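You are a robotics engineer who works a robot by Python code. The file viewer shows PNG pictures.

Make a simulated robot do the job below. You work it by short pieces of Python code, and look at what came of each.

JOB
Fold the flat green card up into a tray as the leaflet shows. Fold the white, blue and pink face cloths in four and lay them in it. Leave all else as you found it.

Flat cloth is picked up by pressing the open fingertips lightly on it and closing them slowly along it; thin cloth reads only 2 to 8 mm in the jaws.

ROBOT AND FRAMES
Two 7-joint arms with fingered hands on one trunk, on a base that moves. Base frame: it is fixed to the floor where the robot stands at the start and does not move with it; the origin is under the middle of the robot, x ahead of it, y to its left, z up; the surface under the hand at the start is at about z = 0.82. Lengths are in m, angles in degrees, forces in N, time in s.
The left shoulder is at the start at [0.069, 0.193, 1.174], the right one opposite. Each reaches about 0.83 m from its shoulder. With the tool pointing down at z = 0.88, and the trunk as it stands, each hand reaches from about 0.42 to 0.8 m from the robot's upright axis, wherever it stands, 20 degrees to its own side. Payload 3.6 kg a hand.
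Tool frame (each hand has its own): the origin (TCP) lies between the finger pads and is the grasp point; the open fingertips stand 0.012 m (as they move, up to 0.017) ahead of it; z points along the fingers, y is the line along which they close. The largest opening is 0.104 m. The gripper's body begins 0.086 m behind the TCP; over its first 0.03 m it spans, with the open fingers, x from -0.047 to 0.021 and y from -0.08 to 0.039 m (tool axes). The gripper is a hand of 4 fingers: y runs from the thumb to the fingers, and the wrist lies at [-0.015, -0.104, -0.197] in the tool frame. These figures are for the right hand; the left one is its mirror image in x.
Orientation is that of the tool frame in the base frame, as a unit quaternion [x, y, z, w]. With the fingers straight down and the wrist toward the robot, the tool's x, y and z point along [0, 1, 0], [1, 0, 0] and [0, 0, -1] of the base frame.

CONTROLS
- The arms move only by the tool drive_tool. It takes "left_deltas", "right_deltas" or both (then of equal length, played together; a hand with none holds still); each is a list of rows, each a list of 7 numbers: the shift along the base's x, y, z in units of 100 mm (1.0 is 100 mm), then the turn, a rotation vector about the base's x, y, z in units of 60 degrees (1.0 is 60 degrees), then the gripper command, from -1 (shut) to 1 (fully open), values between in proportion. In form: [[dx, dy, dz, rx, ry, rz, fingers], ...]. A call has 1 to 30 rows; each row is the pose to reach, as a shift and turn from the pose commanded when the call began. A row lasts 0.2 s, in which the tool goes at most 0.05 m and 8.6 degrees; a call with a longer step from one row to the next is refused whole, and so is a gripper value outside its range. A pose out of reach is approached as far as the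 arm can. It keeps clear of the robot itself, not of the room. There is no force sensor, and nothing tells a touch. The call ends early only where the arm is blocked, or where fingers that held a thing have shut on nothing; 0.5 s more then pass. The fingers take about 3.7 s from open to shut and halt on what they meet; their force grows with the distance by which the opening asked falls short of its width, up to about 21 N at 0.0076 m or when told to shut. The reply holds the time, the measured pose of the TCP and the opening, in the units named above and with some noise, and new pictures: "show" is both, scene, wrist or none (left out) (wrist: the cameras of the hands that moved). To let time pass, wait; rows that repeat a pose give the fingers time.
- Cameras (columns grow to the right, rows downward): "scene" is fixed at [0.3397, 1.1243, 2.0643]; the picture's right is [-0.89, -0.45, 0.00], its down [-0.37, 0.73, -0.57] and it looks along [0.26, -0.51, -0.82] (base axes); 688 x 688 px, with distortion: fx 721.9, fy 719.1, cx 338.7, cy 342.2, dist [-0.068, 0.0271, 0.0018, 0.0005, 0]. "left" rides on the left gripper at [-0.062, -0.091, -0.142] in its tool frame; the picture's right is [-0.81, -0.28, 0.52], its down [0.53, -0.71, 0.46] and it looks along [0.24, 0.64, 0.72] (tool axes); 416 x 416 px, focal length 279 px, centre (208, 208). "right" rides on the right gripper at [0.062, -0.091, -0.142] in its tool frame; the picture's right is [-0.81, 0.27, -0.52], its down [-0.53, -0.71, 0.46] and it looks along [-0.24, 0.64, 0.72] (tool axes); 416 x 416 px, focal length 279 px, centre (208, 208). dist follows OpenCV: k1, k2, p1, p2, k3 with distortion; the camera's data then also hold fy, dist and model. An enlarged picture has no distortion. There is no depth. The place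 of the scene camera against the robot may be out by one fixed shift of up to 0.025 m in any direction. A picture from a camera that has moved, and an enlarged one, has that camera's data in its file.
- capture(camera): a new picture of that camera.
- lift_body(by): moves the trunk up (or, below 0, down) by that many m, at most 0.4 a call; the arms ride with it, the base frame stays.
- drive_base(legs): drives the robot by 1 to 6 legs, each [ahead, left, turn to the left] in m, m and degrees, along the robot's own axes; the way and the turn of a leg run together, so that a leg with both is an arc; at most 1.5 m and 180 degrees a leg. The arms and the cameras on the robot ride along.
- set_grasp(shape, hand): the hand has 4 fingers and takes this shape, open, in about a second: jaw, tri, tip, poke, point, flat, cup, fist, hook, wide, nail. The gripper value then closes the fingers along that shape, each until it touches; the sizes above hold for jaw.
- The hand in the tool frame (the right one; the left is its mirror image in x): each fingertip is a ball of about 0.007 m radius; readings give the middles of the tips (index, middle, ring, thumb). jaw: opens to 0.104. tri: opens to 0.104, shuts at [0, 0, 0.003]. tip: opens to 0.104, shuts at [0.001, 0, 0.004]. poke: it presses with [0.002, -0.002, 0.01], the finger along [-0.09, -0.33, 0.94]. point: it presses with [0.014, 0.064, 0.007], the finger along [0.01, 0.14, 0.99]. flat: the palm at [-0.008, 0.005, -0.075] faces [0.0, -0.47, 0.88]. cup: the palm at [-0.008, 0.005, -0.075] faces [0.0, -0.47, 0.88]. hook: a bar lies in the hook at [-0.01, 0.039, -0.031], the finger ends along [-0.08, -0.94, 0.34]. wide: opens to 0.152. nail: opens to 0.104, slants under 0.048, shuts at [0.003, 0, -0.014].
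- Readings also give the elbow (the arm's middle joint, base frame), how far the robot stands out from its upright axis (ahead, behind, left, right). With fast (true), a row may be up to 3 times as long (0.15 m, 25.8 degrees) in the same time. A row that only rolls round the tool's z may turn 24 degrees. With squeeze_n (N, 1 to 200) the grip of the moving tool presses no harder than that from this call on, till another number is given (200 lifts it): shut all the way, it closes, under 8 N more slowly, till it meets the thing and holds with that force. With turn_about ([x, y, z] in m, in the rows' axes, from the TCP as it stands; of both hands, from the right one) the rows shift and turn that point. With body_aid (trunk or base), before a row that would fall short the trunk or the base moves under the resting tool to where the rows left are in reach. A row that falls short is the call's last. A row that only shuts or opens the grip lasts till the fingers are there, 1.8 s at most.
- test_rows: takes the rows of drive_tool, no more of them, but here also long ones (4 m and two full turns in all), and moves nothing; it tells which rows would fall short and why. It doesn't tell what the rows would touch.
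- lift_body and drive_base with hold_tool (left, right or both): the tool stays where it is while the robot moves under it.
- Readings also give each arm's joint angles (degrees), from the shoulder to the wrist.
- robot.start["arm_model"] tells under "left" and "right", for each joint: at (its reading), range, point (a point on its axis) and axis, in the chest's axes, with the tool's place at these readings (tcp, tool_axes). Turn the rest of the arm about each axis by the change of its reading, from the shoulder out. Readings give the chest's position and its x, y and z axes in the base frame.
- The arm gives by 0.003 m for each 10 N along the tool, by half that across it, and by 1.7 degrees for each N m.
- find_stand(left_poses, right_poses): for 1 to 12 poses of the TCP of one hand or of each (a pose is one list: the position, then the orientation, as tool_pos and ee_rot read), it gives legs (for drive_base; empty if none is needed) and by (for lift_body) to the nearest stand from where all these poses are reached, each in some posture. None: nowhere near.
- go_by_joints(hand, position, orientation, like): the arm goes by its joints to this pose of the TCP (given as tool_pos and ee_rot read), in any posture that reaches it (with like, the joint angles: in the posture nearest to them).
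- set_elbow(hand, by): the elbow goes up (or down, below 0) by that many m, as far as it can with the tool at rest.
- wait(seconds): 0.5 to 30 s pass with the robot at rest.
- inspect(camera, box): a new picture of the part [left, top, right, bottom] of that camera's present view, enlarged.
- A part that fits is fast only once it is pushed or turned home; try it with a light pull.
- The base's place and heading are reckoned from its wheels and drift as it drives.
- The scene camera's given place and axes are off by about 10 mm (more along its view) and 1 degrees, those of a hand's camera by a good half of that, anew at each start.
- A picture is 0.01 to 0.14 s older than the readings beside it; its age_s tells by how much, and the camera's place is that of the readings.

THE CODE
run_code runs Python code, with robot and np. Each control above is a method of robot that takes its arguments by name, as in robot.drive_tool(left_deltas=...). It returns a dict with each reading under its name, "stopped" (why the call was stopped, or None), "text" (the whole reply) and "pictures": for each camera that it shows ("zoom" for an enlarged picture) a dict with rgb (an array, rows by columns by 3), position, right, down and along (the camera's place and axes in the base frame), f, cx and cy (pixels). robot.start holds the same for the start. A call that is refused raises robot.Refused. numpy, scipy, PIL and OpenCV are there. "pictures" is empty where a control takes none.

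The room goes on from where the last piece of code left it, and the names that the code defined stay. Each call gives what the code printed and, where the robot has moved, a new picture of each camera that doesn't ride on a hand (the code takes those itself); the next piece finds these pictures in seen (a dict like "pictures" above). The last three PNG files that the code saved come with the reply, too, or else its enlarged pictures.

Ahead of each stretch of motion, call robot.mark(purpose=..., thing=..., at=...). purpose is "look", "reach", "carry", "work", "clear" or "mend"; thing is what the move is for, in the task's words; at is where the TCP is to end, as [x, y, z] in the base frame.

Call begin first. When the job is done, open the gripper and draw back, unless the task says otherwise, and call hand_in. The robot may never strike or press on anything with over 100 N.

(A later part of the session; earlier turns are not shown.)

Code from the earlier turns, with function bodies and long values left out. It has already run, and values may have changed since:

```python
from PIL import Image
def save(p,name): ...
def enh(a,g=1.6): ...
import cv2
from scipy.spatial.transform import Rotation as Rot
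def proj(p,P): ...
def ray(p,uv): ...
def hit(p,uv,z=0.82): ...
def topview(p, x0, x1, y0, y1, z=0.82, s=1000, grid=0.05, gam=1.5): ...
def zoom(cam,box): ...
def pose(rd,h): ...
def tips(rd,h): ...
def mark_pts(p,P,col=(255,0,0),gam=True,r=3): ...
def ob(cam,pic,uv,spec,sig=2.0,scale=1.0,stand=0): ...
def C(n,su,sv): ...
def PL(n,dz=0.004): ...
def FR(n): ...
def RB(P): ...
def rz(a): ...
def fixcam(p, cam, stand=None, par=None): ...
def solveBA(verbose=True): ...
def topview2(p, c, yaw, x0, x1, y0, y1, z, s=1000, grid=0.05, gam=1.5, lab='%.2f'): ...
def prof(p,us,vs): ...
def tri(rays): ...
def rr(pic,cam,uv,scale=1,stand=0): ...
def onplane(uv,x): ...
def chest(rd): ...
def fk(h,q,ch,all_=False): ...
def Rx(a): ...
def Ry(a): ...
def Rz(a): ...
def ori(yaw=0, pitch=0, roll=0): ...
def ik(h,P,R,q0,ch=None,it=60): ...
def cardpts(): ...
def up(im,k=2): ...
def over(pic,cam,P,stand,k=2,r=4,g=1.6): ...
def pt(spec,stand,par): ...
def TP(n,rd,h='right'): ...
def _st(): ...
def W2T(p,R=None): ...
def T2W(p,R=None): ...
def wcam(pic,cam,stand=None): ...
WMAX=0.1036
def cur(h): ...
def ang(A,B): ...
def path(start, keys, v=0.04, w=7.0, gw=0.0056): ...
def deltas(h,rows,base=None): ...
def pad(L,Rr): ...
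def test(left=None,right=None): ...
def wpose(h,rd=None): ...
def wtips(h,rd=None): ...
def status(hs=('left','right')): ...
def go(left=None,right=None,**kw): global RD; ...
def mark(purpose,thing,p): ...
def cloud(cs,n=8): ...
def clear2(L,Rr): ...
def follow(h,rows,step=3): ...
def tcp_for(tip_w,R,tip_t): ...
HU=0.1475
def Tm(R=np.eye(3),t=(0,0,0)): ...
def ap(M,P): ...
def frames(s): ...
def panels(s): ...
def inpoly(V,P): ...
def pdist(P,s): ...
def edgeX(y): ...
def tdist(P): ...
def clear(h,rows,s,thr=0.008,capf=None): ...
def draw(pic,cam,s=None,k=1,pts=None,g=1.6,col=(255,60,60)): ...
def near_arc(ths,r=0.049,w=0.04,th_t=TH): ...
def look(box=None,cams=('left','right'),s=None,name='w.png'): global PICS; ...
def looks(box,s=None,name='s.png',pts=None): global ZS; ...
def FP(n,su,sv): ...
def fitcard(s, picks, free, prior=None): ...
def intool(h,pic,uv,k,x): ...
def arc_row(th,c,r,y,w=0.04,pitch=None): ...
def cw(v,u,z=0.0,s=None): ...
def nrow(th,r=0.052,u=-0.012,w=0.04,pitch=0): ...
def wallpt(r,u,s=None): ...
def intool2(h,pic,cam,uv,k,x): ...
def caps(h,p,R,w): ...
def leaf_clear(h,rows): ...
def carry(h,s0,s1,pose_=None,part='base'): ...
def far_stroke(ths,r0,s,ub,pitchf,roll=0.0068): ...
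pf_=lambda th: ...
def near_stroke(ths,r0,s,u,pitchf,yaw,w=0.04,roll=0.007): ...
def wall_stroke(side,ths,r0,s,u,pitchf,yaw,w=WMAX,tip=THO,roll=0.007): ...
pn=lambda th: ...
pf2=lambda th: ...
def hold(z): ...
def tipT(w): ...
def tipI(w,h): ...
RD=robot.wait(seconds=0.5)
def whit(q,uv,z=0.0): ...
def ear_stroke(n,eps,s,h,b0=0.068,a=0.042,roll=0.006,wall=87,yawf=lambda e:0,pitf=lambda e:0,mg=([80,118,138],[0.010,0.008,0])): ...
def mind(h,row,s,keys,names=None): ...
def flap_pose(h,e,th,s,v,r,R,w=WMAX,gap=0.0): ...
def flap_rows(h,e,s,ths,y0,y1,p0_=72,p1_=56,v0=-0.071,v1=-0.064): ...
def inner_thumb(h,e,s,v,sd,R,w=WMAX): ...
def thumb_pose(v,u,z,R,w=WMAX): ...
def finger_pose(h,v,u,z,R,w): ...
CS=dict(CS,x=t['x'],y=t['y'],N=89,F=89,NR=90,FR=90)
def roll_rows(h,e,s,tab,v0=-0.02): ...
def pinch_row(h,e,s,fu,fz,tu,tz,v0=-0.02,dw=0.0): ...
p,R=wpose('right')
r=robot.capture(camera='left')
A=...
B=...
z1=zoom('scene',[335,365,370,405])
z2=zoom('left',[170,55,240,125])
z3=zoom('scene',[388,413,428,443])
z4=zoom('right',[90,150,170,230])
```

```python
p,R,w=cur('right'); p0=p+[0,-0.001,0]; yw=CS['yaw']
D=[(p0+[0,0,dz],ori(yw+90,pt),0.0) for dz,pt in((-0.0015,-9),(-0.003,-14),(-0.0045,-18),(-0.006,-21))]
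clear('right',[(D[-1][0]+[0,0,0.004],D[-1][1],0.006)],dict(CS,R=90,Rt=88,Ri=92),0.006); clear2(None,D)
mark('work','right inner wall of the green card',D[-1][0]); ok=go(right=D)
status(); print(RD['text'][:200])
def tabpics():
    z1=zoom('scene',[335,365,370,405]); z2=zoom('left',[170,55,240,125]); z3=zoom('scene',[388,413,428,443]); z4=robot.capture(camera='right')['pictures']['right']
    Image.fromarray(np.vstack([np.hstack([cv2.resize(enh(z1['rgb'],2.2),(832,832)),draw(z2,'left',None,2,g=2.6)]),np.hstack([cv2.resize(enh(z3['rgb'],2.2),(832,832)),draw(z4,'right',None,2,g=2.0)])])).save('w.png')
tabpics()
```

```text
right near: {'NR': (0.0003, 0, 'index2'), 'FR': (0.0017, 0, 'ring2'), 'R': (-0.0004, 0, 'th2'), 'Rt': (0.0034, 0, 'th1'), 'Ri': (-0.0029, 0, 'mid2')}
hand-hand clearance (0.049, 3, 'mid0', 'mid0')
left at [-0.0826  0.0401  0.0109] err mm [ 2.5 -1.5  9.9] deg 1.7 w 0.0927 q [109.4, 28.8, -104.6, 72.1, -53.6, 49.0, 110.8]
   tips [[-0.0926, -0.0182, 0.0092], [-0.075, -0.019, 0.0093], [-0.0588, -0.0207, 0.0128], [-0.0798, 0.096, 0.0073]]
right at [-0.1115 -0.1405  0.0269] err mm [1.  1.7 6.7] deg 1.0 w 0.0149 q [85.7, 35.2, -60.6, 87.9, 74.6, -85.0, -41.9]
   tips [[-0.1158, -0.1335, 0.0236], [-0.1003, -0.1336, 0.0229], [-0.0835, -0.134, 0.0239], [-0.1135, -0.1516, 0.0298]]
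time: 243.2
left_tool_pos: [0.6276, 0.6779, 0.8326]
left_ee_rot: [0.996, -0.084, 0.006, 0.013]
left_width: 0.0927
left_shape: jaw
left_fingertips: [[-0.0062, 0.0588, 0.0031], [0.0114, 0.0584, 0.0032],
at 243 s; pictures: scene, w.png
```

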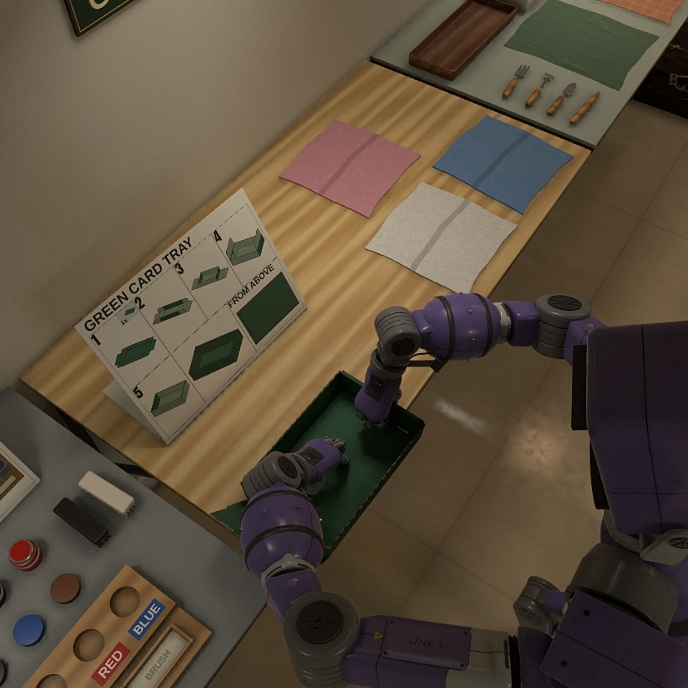

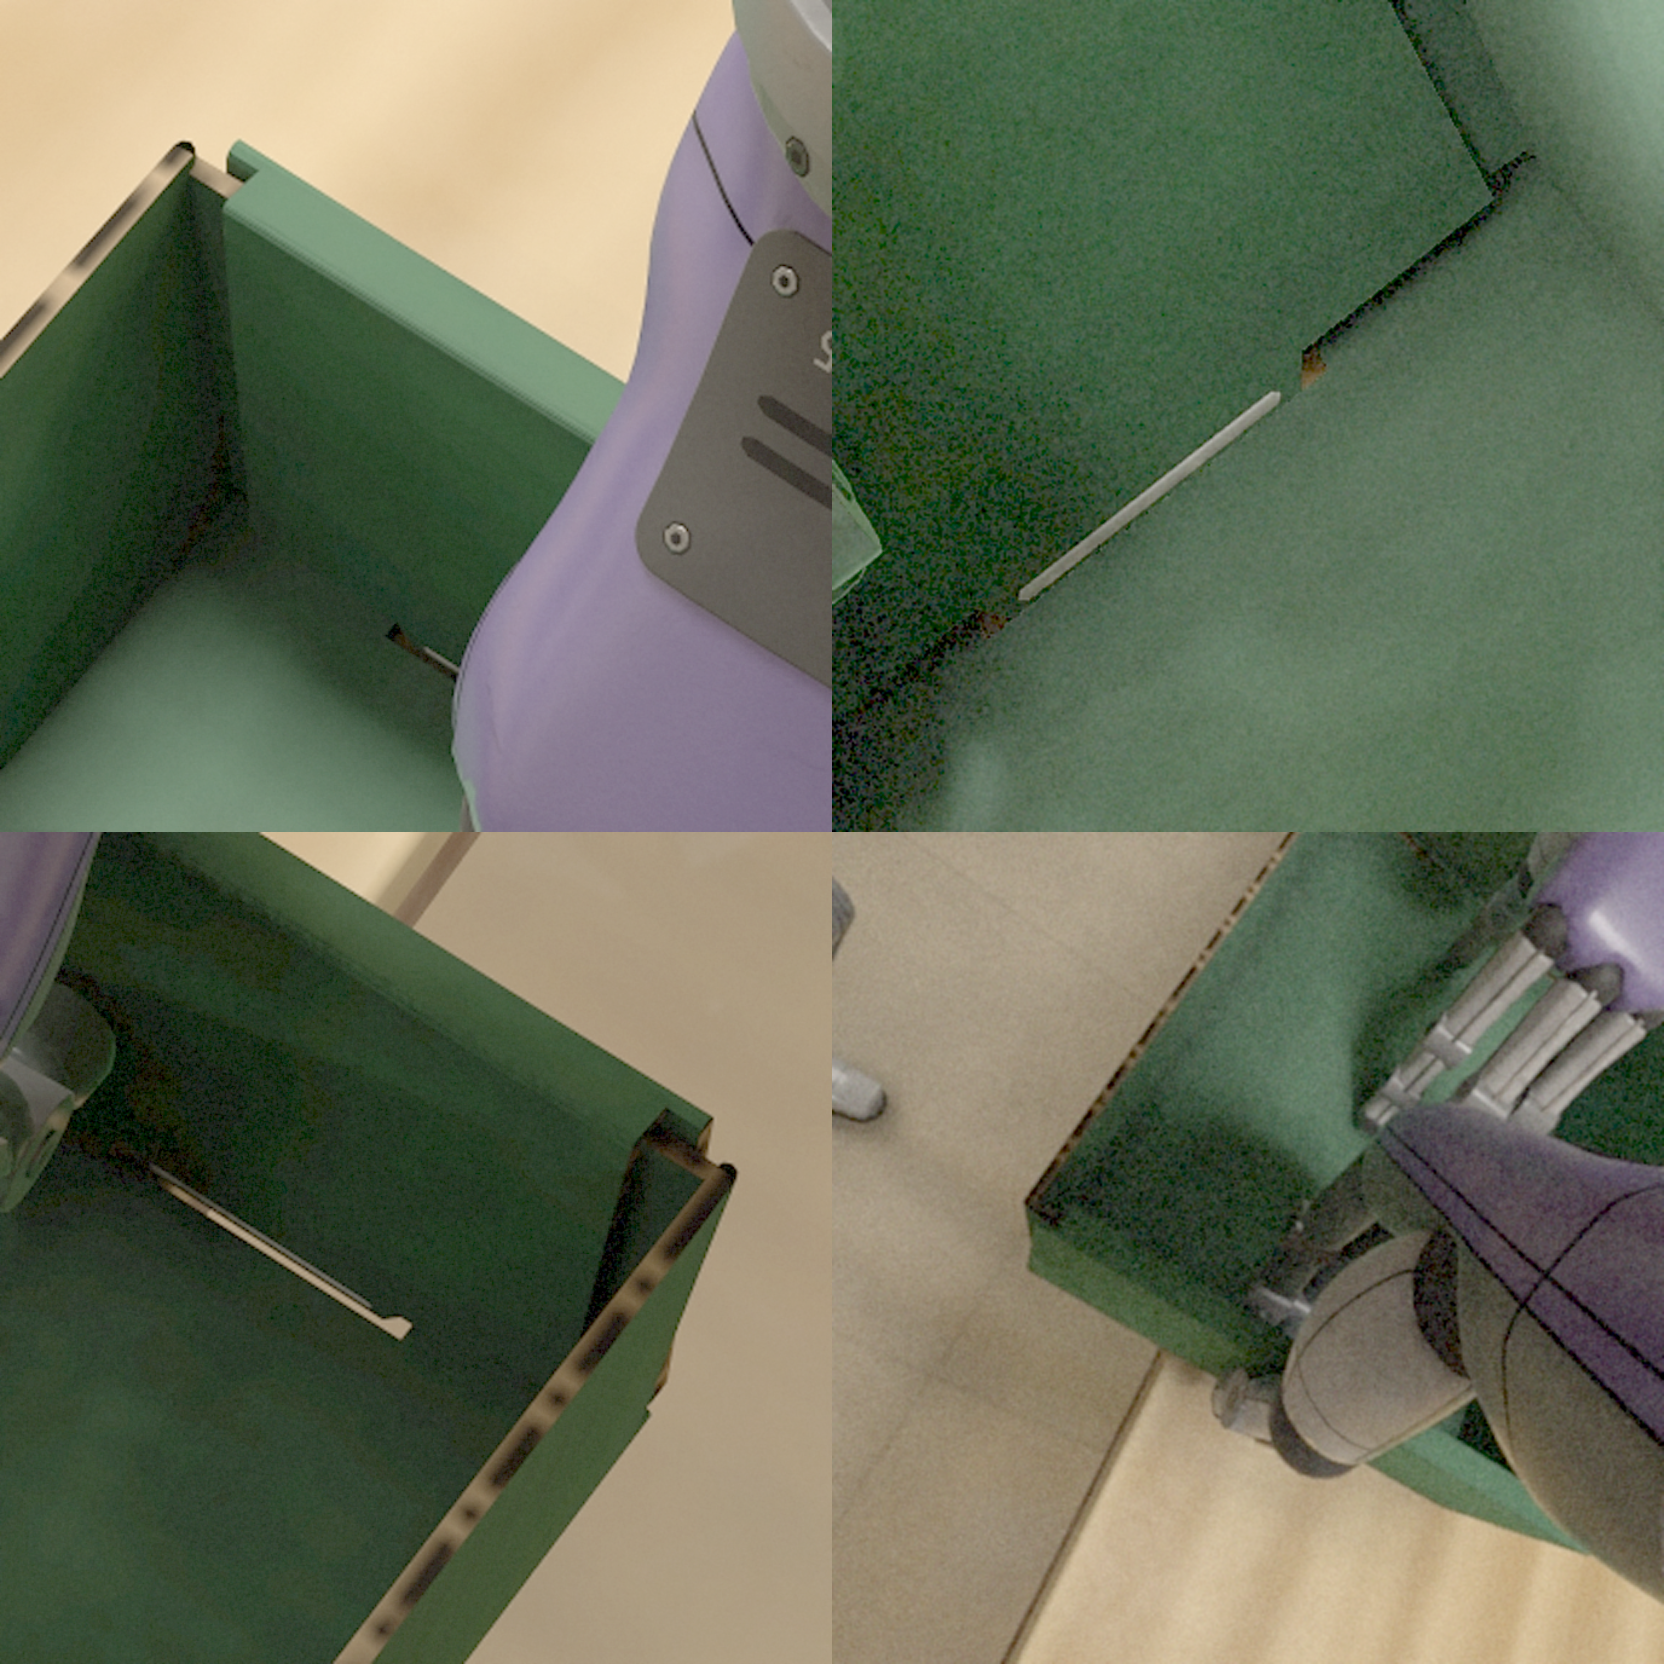

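```python
p,R,w=cur('right')
top=cw(-0.005,-(HU-0.003),0.0)
U=path((p,R,0.006),[(p+[0,0,0.006],ori(yw+90,-18),0.017,0.006),(p+[0.003,-0.001,0.03],ori(yw+90,-14),0.024,0.014),(top+[0,0,0.092],ori(yw+90,-12),0.016,0.02)])
print(len(U),[round(r_[2],3) for r_ in U]); clear('right',U[2:],dict(CS,R=90,Rt=90,Ri=90),0.006)
mark('clear','right inner wall of the green card',U[-1][0]); ok=go(right=U); status(); tabpics()
```

```text
6 [0.011, 0.017, 0.022, 0.024, 0.02, 0.016]
right near: {'Ri': (0.0046, 2, 'mid2'), 'Rt': (0.0046, 2, 'mid2')}
left at [-0.0824  0.0397  0.0113] err mm [ 2.7 -1.9 10.3] deg 1.8 w 0.0941 q [109.2, 28.8, -104.5, 72.0, -53.4, 49.0, 110.6]
   tips [[-0.0924, -0.0186, 0.0097], [-0.0748, -0.0194, 0.0098], [-0.0585, -0.021, 0.0132], [-0.0784, 0.0952, 0.0084]]
right at [-0.0971 -0.1443  0.0917] err mm [ 0.5 -0.9 -0.3] deg 0.3 w 0.0182 q [89.6, 37.6, -55.0, 86.8, 84.5, -86.8, -44.9]
   tips [[-0.1015, -0.1296, 0.0847], [-0.085, -0.1303, 0.0841], [-0.0673, -0.1313, 0.0884], [-0.0986, -0.1606, 0.0935]]
at 246 s; pictures: scene, w.png
```

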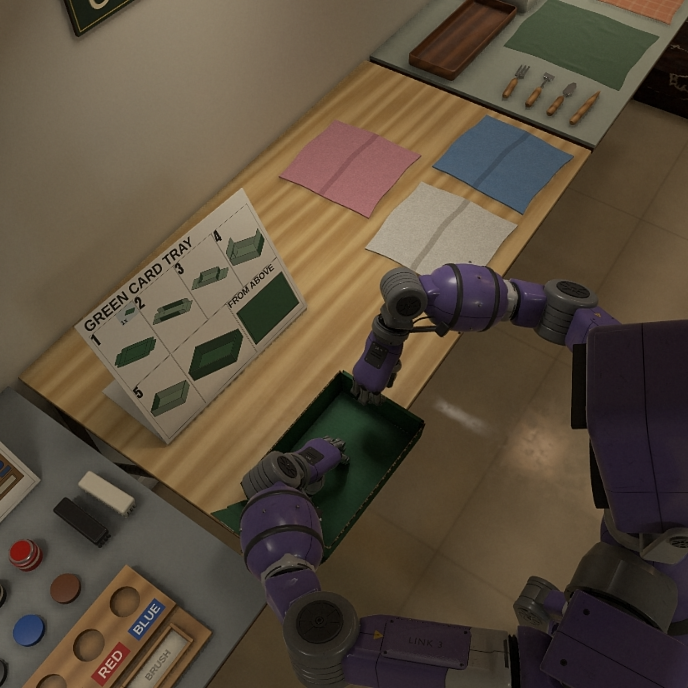

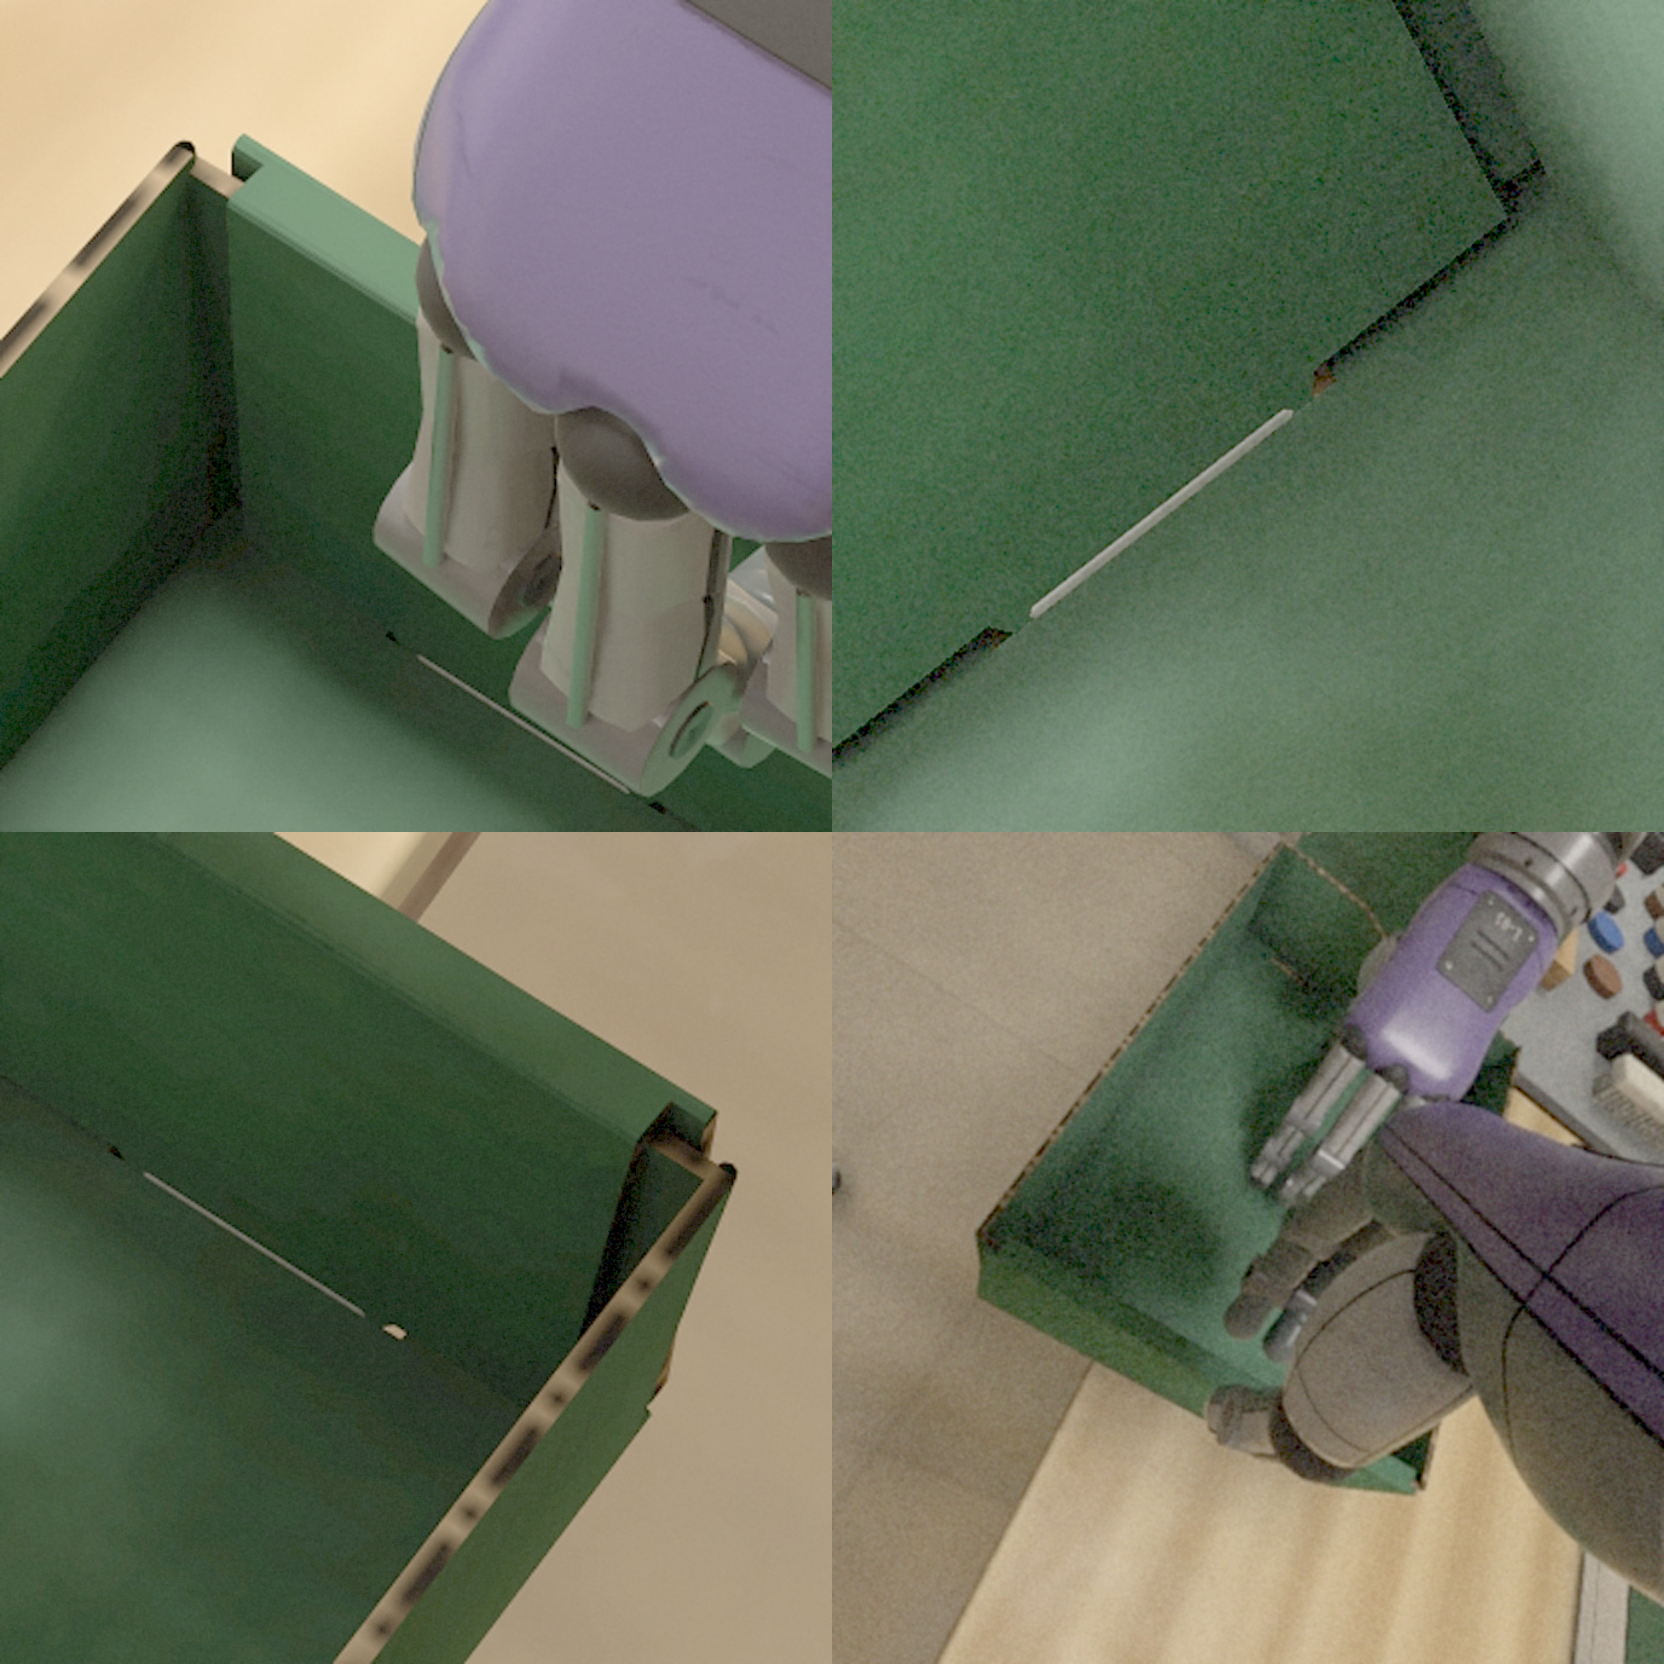

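```python
R=ori(yw+90,-19)
def tp(z,w): return (tcp_for(cw(0.0,-(HU-0.0045),z),R,tipI(0.0,'right')*[0,1,1]),R,w)
Pn=path(cur('right'),[tp(0.083,0.004),(*tp(0.077,0.0),0.005),(*tp(0.063,0.0),0.004)]); print(len(Pn),[round(r_[2],3) for r_ in Pn])
mark('work','right inner wall of the green card',Pn[-1][0]); ok=go(right=Pn); status(); print(RD['right_fingertips']); tabpics()
```

```text
7 [0.011, 0.005, 0.001, 0.0, 0.0, 0.0, 0.0]
left at [-0.0824  0.0402  0.0112] err mm [ 2.7 -1.4 10.2] deg 1.8 w 0.0934 q [109.2, 28.7, -104.5, 71.9, -53.5, 49.0, 110.6]
   tips [[-0.0924, -0.0181, 0.0096], [-0.0749, -0.0189, 0.0097], [-0.0586, -0.0205, 0.0132], [-0.0784, 0.0957, 0.0083]]
right at [-0.0917 -0.1478  0.0751] err mm [1.2 0.1 5.9] deg 0.3 w 0.0 q [91.1, 34.6, -58.8, 84.1, 79.2, -88.9, -43.9]
   tips [[-0.0977, -0.1484, 0.0719], [-0.0802, -0.1494, 0.0737], [-0.0636, -0.1457, 0.0737], [-0.0912, -0.1567, 0.0755]]
[[0.0059, 0.0001, 0.0033], [-0.0116, -0.0002, 0.0016], [-0.0279, 0.0044, 0.0], [-0.0012, -0.0085, 0.0025]]
at 248 s; pictures: scene, w.png
```

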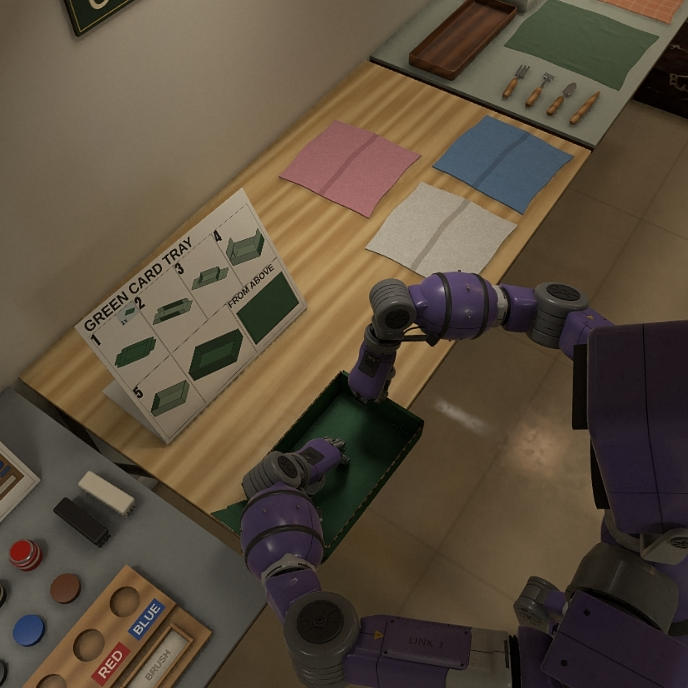

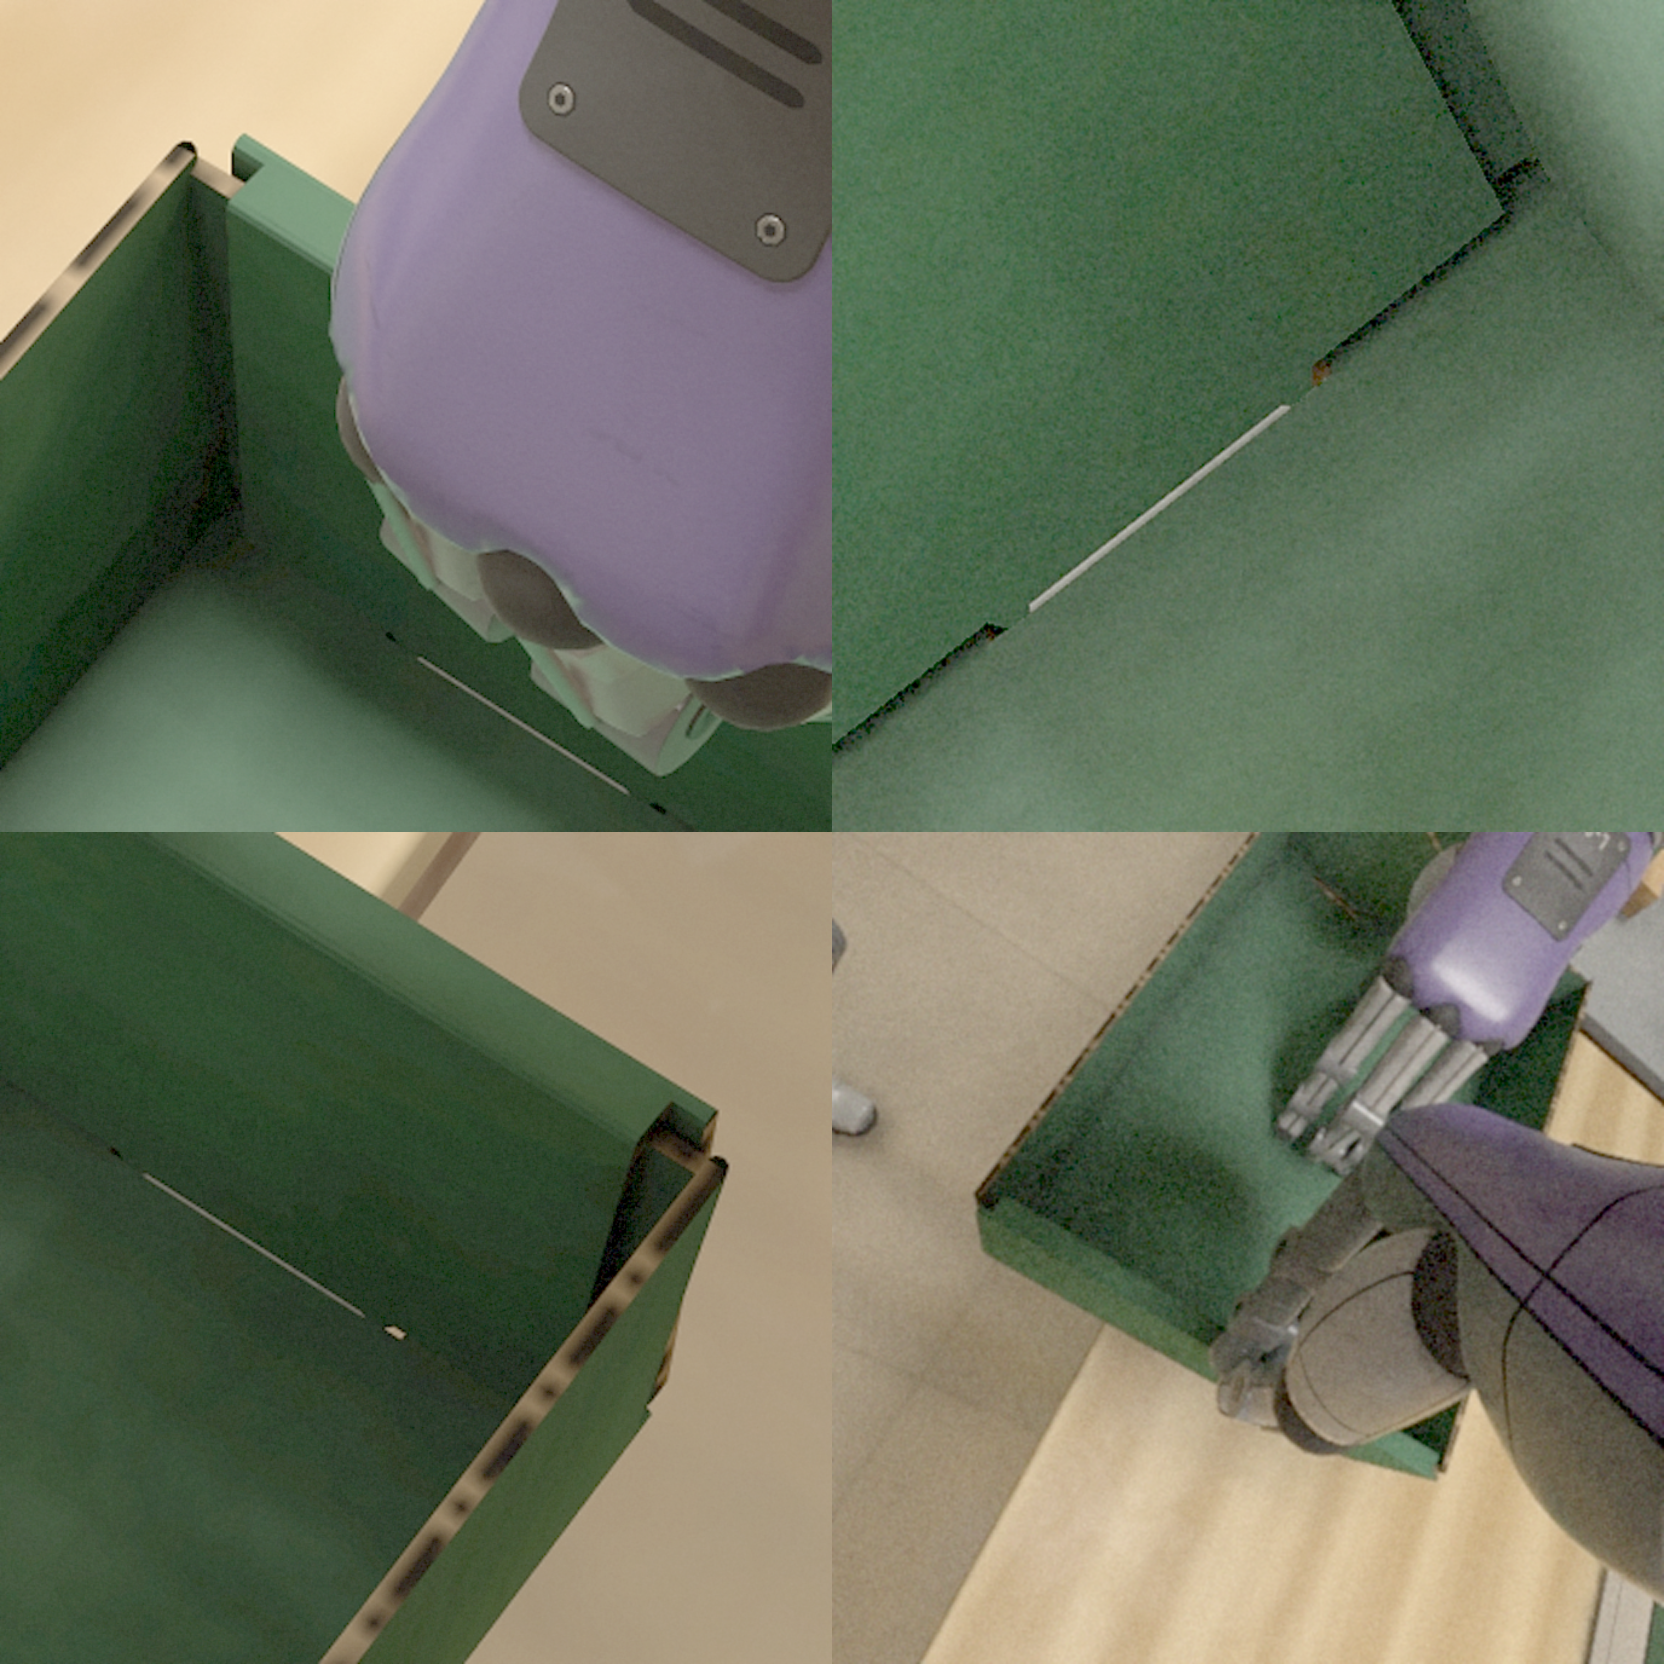

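```python
R=ori(yw+90,-17)
def tpT(z,w=0.006,uu=0.005,e=-1): return (tcp_for(cw(0.0,e*(HU-uu),z),R,tipT(w)),R,w)
p,_,_=cur('right')
Pn=path(cur('right'),[(p+[0,0.001,0.013],R,0.003,0.007),(*tpT(0.081),0.009),(*tpT(0.075),0.005),(*tpT(0.062),0.004)]); print(len(Pn),[r_[0].round(3).tolist() for r_ in Pn])
mark('work','right inner wall of the green card',Pn[-1][0]); ok=go(right=Pn); status(); print(RD['right_fingertips']); tabpics()
print([(Rz(-yw)@(x-[CS['x'],CS['y'],0])).round(4).tolist() for x in wtips('right')])
```

```text
9 [[-0.093, -0.148, 0.076], [-0.093, -0.147, 0.082], [-0.092, -0.139, 0.082], [-0.092, -0.131, 0.081], [-0.092, -0.131, 0.077], [-0.092, -0.131, 0.072], [-0.092, -0.131, 0.068], [-0.092, -0.131, 0.065], [-0.092, -0.131, 0.062]]
left at [-0.0826  0.0403  0.011 ] err mm [ 2.4 -1.3 10. ] deg 1.7 w 0.0931 q [109.1, 28.7, -104.5, 71.8, -53.5, 49.1, 110.4]
   tips [[-0.0928, -0.018, 0.0093], [-0.0752, -0.0188, 0.0094], [-0.0589, -0.0205, 0.0129], [-0.0785, 0.0958, 0.0082]]
right at [-0.0905 -0.1299  0.0715] err mm [1.1 0.9 9.7] deg 0.5 w 0.0056 q [90.3, 33.0, -58.3, 83.9, 78.7, -87.6, -43.2]
   tips [[-0.0962, -0.1207, 0.065], [-0.0785, -0.1219, 0.0647], [-0.0627, -0.122, 0.0681], [-0.0912, -0.1441, 0.0705]]
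[[0.0063, 0.0103, 0.0036], [-0.0114, 0.0105, 0.004], [-0.0272, 0.0105, 0.0005], [-0.0003, -0.0133, 0.0052]]
[[-0.0052, -0.1219, 0.065], [0.0125, -0.1217, 0.0647], [0.0282, -0.1206, 0.0681], [0.0014, -0.1449, 0.0705]]
at 250 s; pictures: scene, w.png
```

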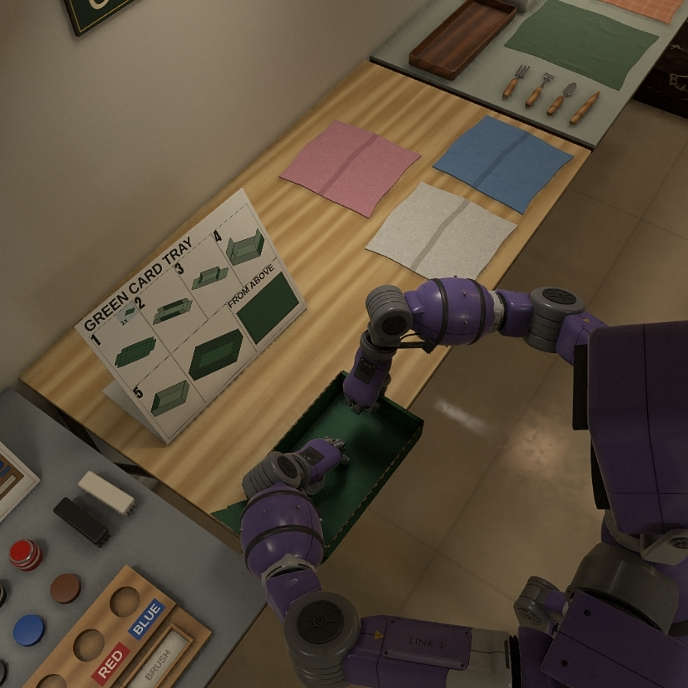

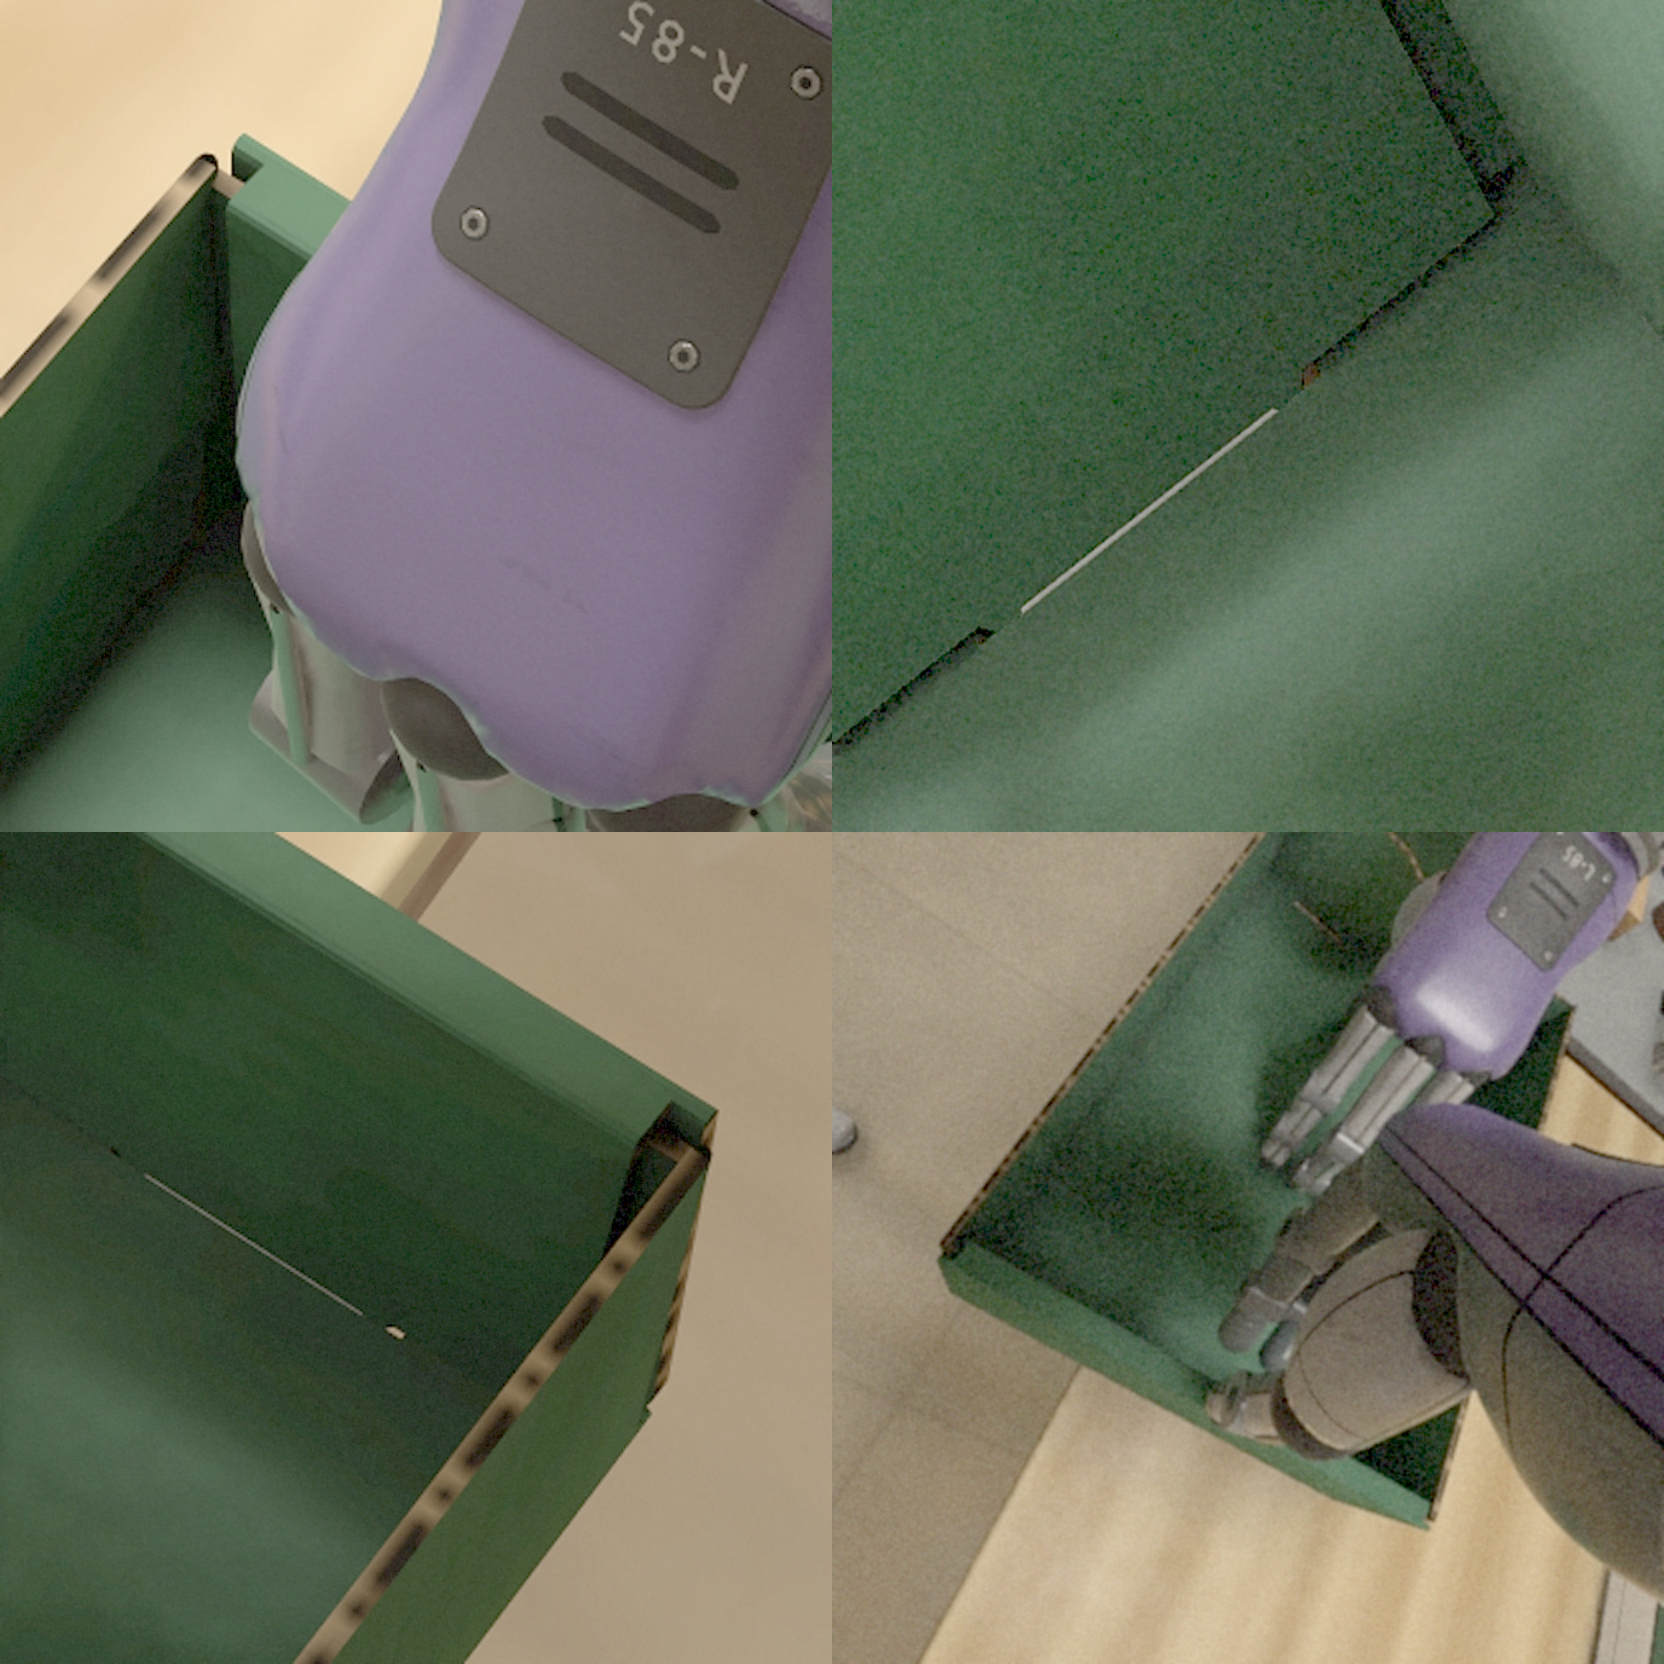

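```python
CS=dict(CS,R=89.5,Rt=90,Ri=90,N=86,F=86,L=50.5,Lt=6,Li=1); yw=CS['yaw']
TL=[(37,5,0.054,0.162,0.028),(50,7,0.054,0.141,0.037),(63,10,0.054,0.114,0.047),(74,13,0.054,0.088,0.055),(82,18,0.054,0.067,0.058),(86,28,0.054,0.051,0.057),(88,40,0.053,0.036,0.054),(88,52,0.0525,0.025,0.052),(88,64,0.052,0.018,0.050),(87.5,76,0.0515,0.014,0.049),(86.5,88,0.051,0.012,0.048),(86,99,0.051,0.0115,0.047),(86.5,110,0.051,0.0105,0.045),(87.5,121,0.0515,0.009,0.042),(89,132,0.052,0.008,0.039),(90,142,0.053,0.0075,0.036),(90,151,0.054,0.0075,0.034)]
LR,LS=roll_rows('left','L',CS,TL,v0=-0.01); p0,R0_,w0=LR[0]
for x,r_ in zip(TL,LR): print(x[:2],r_[0].round(3),round(np.degrees(np.arcsin(r_[1][2,1]))),round(r_[2],4))
HR=(cw(-0.004,-0.05,0.001),ori(yw+90,0),WMAX)
p,R,w=cur('right')
Rp=path(cur('right'),[(p+[0,0,0.022],R,0.017,0.011),(cw(-0.002,-0.10,0.105),ori(yw+90,-10),0.04),(cw(-0.004,-0.056,0.075),ori(yw+90,-2),0.072),(cw(-0.004,-0.05,0.02),HR[1],0.098,0.025),(*HR[:2],WMAX,0.008)])
pl,Rl,wl=cur('left')
Lp=path(cur('left'),[(pl+[0,0,0.022],Rl,WMAX,0.012),thumb_pose(-0.006,0.125,0.095,ori(yw-90,4)),thumb_pose(-0.008,0.235,0.138,ori(yw-90,14),0.098),finger_pose('left',-0.016,0.222,0.148,ori(yw-90,32),0.082),finger_pose('left',-0.016,0.264,0.116,ori(yw-90,39),0.070),(p0,R0_,w0,0.02)])
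d=3; Lp2=[cur('left')]*d+Lp; print(len(Lp2),len(Rp))
clear('left',Lp[2:],CS,0.014); clear('right',Rp[2:-3],CS,0.012); clear2(Lp2,Rp); clear2(LR,[HR]); test(left=Lp2,right=Rp); test(left=Lp+LR[1:])
print(min((cloud(caps('left',*r_))[0][:,2]-cloud(caps('left',*r_))[1])[cloud(caps('left',*r_))[0][:,1]>0.335].min(initial=9) for r_ in Lp+LR))
```

```text
(37, 5) [-0.071  0.282  0.054] 38 0.0603
(50, 7) [-0.073  0.262  0.069] 45 0.0691
(63, 10) [-0.075  0.235  0.083] 49 0.0741
(74, 13) [-0.077  0.21   0.091] 49 0.0748
(82, 18) [-0.078  0.188  0.094] 49 0.0758
(86, 28) [-0.079  0.17   0.093] 47 0.0773
(88, 40) [-0.081  0.155  0.089] 45 0.075
(88, 52) [-0.081  0.145  0.084] 43 0.0702
(88, 64) [-0.082  0.137  0.078] 39 0.0661
(87.5, 76) [-0.082  0.132  0.073] 34 0.0614
(86.5, 88) [-0.082  0.13   0.068] 27 0.0567
(86, 99) [-0.083  0.129  0.062] 20 0.0536
(86.5, 110) [-0.083  0.128  0.055] 12 0.0503
(87.5, 121) [-0.083  0.127  0.048] 5 0.0464
(89, 132) [-0.083  0.128  0.041] -2 0.0424
(90, 142) [-0.083  0.129  0.035] -9 0.038
(90, 151) [-0.082  0.132  0.031] -15 0.0334
18 19
left near: {}
right near: {}
hand-hand clearance (0.016, 6, 'mid1', 'mid0')
hand-hand clearance (0.039, 16, 'mid0', 'mid0')
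test 19 rows: left hand would fall short: row 15, 16, 17, 18, 19 (row 15: the arm is stretched; short by 0.02 m and 3.0 degrees; the last pose is in reach with the trunk moved by -0.1 m; with body_aid the robot looks for a place from which the rows are in reach)
left fingertips at the last pose, as now bent (base frame): [[0.65, 0.871, 0.909], [0.667, 0.867, 0.909], [0.684, 0.866, 0.912], [0.671, 0.96, 0.84]]
right fingertips at the last pose, as now bent (base frame): [[0.608, 0.6, 0.818], [0.624, 0.597, 0.818], [0.641, 0.594, 0.822], [0.61, 0.578, 0.819]]
test 31 rows: left hand would fall short: row 12, 13, 14, 15, 16 (row 12: the arm is stretched; short by 0.02 m and 3.0 degrees; another posture of the arm reaches the last pose; with body_aid the robot looks for a place from which the rows are in reach)
left fingertips at the last pose, as now bent (base frame): [[0.622, 0.715, 0.835], [0.639, 0.711, 0.834], [0.655, 0.707, 0.838], [0.646, 0.822, 0.866]]
0.04488790174004552
at 253 s; pictures: scene
```

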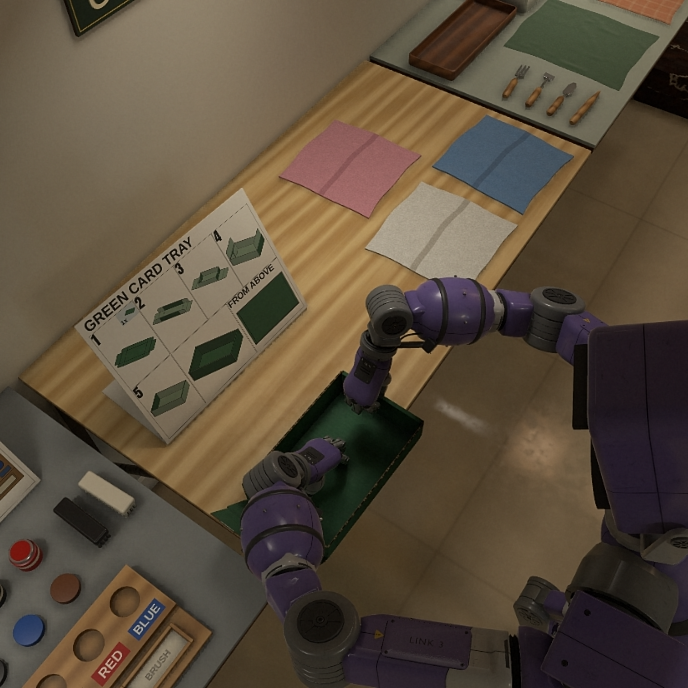

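```python
def yawed(h,row,dy):
    p,R,w=row; t=p+R@tipI(w,h); R2=Rz(dy)@R; return (t-R2@tipI(w,h),R2,w)
LR,LS=roll_rows('left','L',CS,TL,v0=-0.012)
LR=[yawed('left',r_,np.interp(i,[0,1,5],[24,22,0])) for i,r_ in enumerate(LR)]; p0,R0_,w0=LR[0]
Lp=path(cur('left'),[(pl+[0,0,0.022],Rl,WMAX,0.012),thumb_pose(-0.01,0.125,0.095,ori(yw-88,4)),thumb_pose(-0.025,0.232,0.138,ori(yw-80,14),0.098),finger_pose('left',-0.018,0.222,0.148,ori(yw-70,32),0.082),finger_pose('left',-0.018,0.264,0.116,ori(yw-66,39),0.070),(p0,R0_,w0,0.02)])
d=1; Lp2=[cur('left')]*d+Lp; print(len(Lp2),len(Rp))
clear('left',Lp[2:],CS,0.014); clear2(Lp2,Rp); test(left=Lp2,right=Rp); test(left=Lp+LR[1:]); follow('left',Lp+LR[1:])
```

```text
16 19
left near: {}
hand-hand clearance (0.032, 3, 'mid0', 'mid0')
test 19 rows: every row is in reach
left fingertips at the last pose, as now bent (base frame): [[0.655, 0.872, 0.909], [0.671, 0.875, 0.909], [0.687, 0.881, 0.912], [0.637, 0.962, 0.84]]
right fingertips at the last pose, as now bent (base frame): [[0.608, 0.6, 0.818], [0.624, 0.597, 0.818], [0.641, 0.594, 0.822], [0.61, 0.578, 0.82]]
test 31 rows: every row is in reach
left fingertips at the last pose, as now bent (base frame): [[0.62, 0.715, 0.835], [0.637, 0.712, 0.834], [0.653, 0.708, 0.838], [0.644, 0.822, 0.866]]
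   0 [ 107.   29. -100.   72.  -59.   52.  113.] 0.0 47
   3 [110.  37. -89.  79. -61.  61. 120.] 0.0 52
   6 [108.  52. -80.  81. -52.  66. 114.] 0.0 49
   9 [ 92.  64. -71.  74. -32.  65.  93.] 0.0 50
   12 [ 81.  62. -66.  61. -20.  70.  78.] 0.0 45
   15 [ 76.  57. -64.  59. -16.  71.  72.] 0.0 44
   18 [ 85.  44. -67.  49. -20.  85.  75.] 0.0 30
   21 [ 89.  40. -72.  50. -24.  83.  76.] 0.0 32
   24 [ 94.  43. -79.  63. -37.  70.  86.] 0.0 45
   27 [102.  41. -87.  74. -58.  64. 106.] 0.0 51
   30 [107.  36. -92.  77. -78.  67. 123.] 0.0 48
at 255 s; pictures: scene
```

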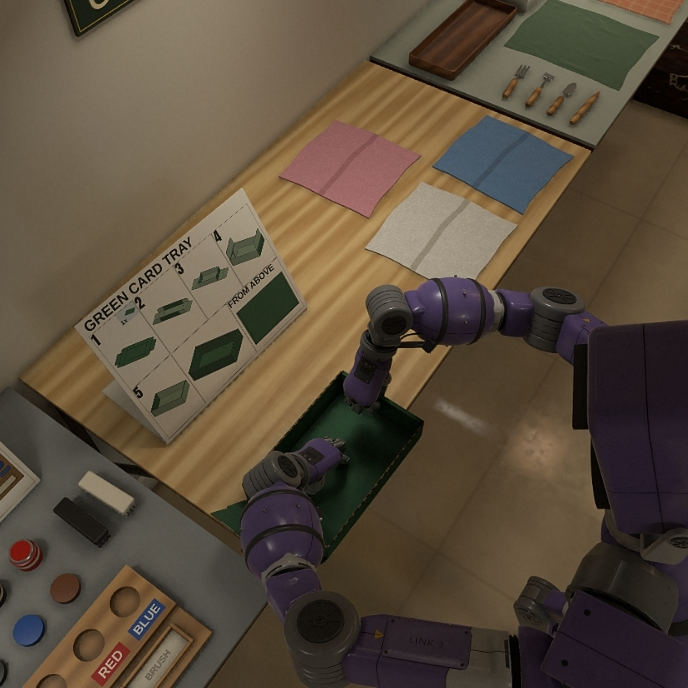

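```python
mark('reach','left inner wall of the green card',p0)
ok=go(left=Lp2,right=Rp,squeeze_n=200); status(); look(s=CS); looks([190,320,500,630],CS)
```

```text
left at [-0.0863  0.2823  0.0542] err mm [ 0.5 -0.8  0.4] deg 0.1 w 0.0607 q [88.1, 60.9, -84.4, 61.0, -9.2, 65.9, 69.4]
   tips [[-0.0814, 0.2503, 0.0739], [-0.065, 0.2558, 0.0738], [-0.0515, 0.2627, 0.0778], [-0.0956, 0.3084, 0.0286]]
right at [-0.087  -0.0496  0.0106] err mm [ 2.6 -0.5  9.6] deg 1.6 w 0.0964 q [79.4, 27.6, -53.9, 78.7, 82.9, -71.0, -51.6]
   tips [[-0.0889, 0.0073, 0.0087], [-0.0731, 0.0062, 0.0091], [-0.0547, 0.0086, 0.0133], [-0.092, -0.1086, 0.0076]]
at 260 s; pictures: scene, w.png, s.png
```

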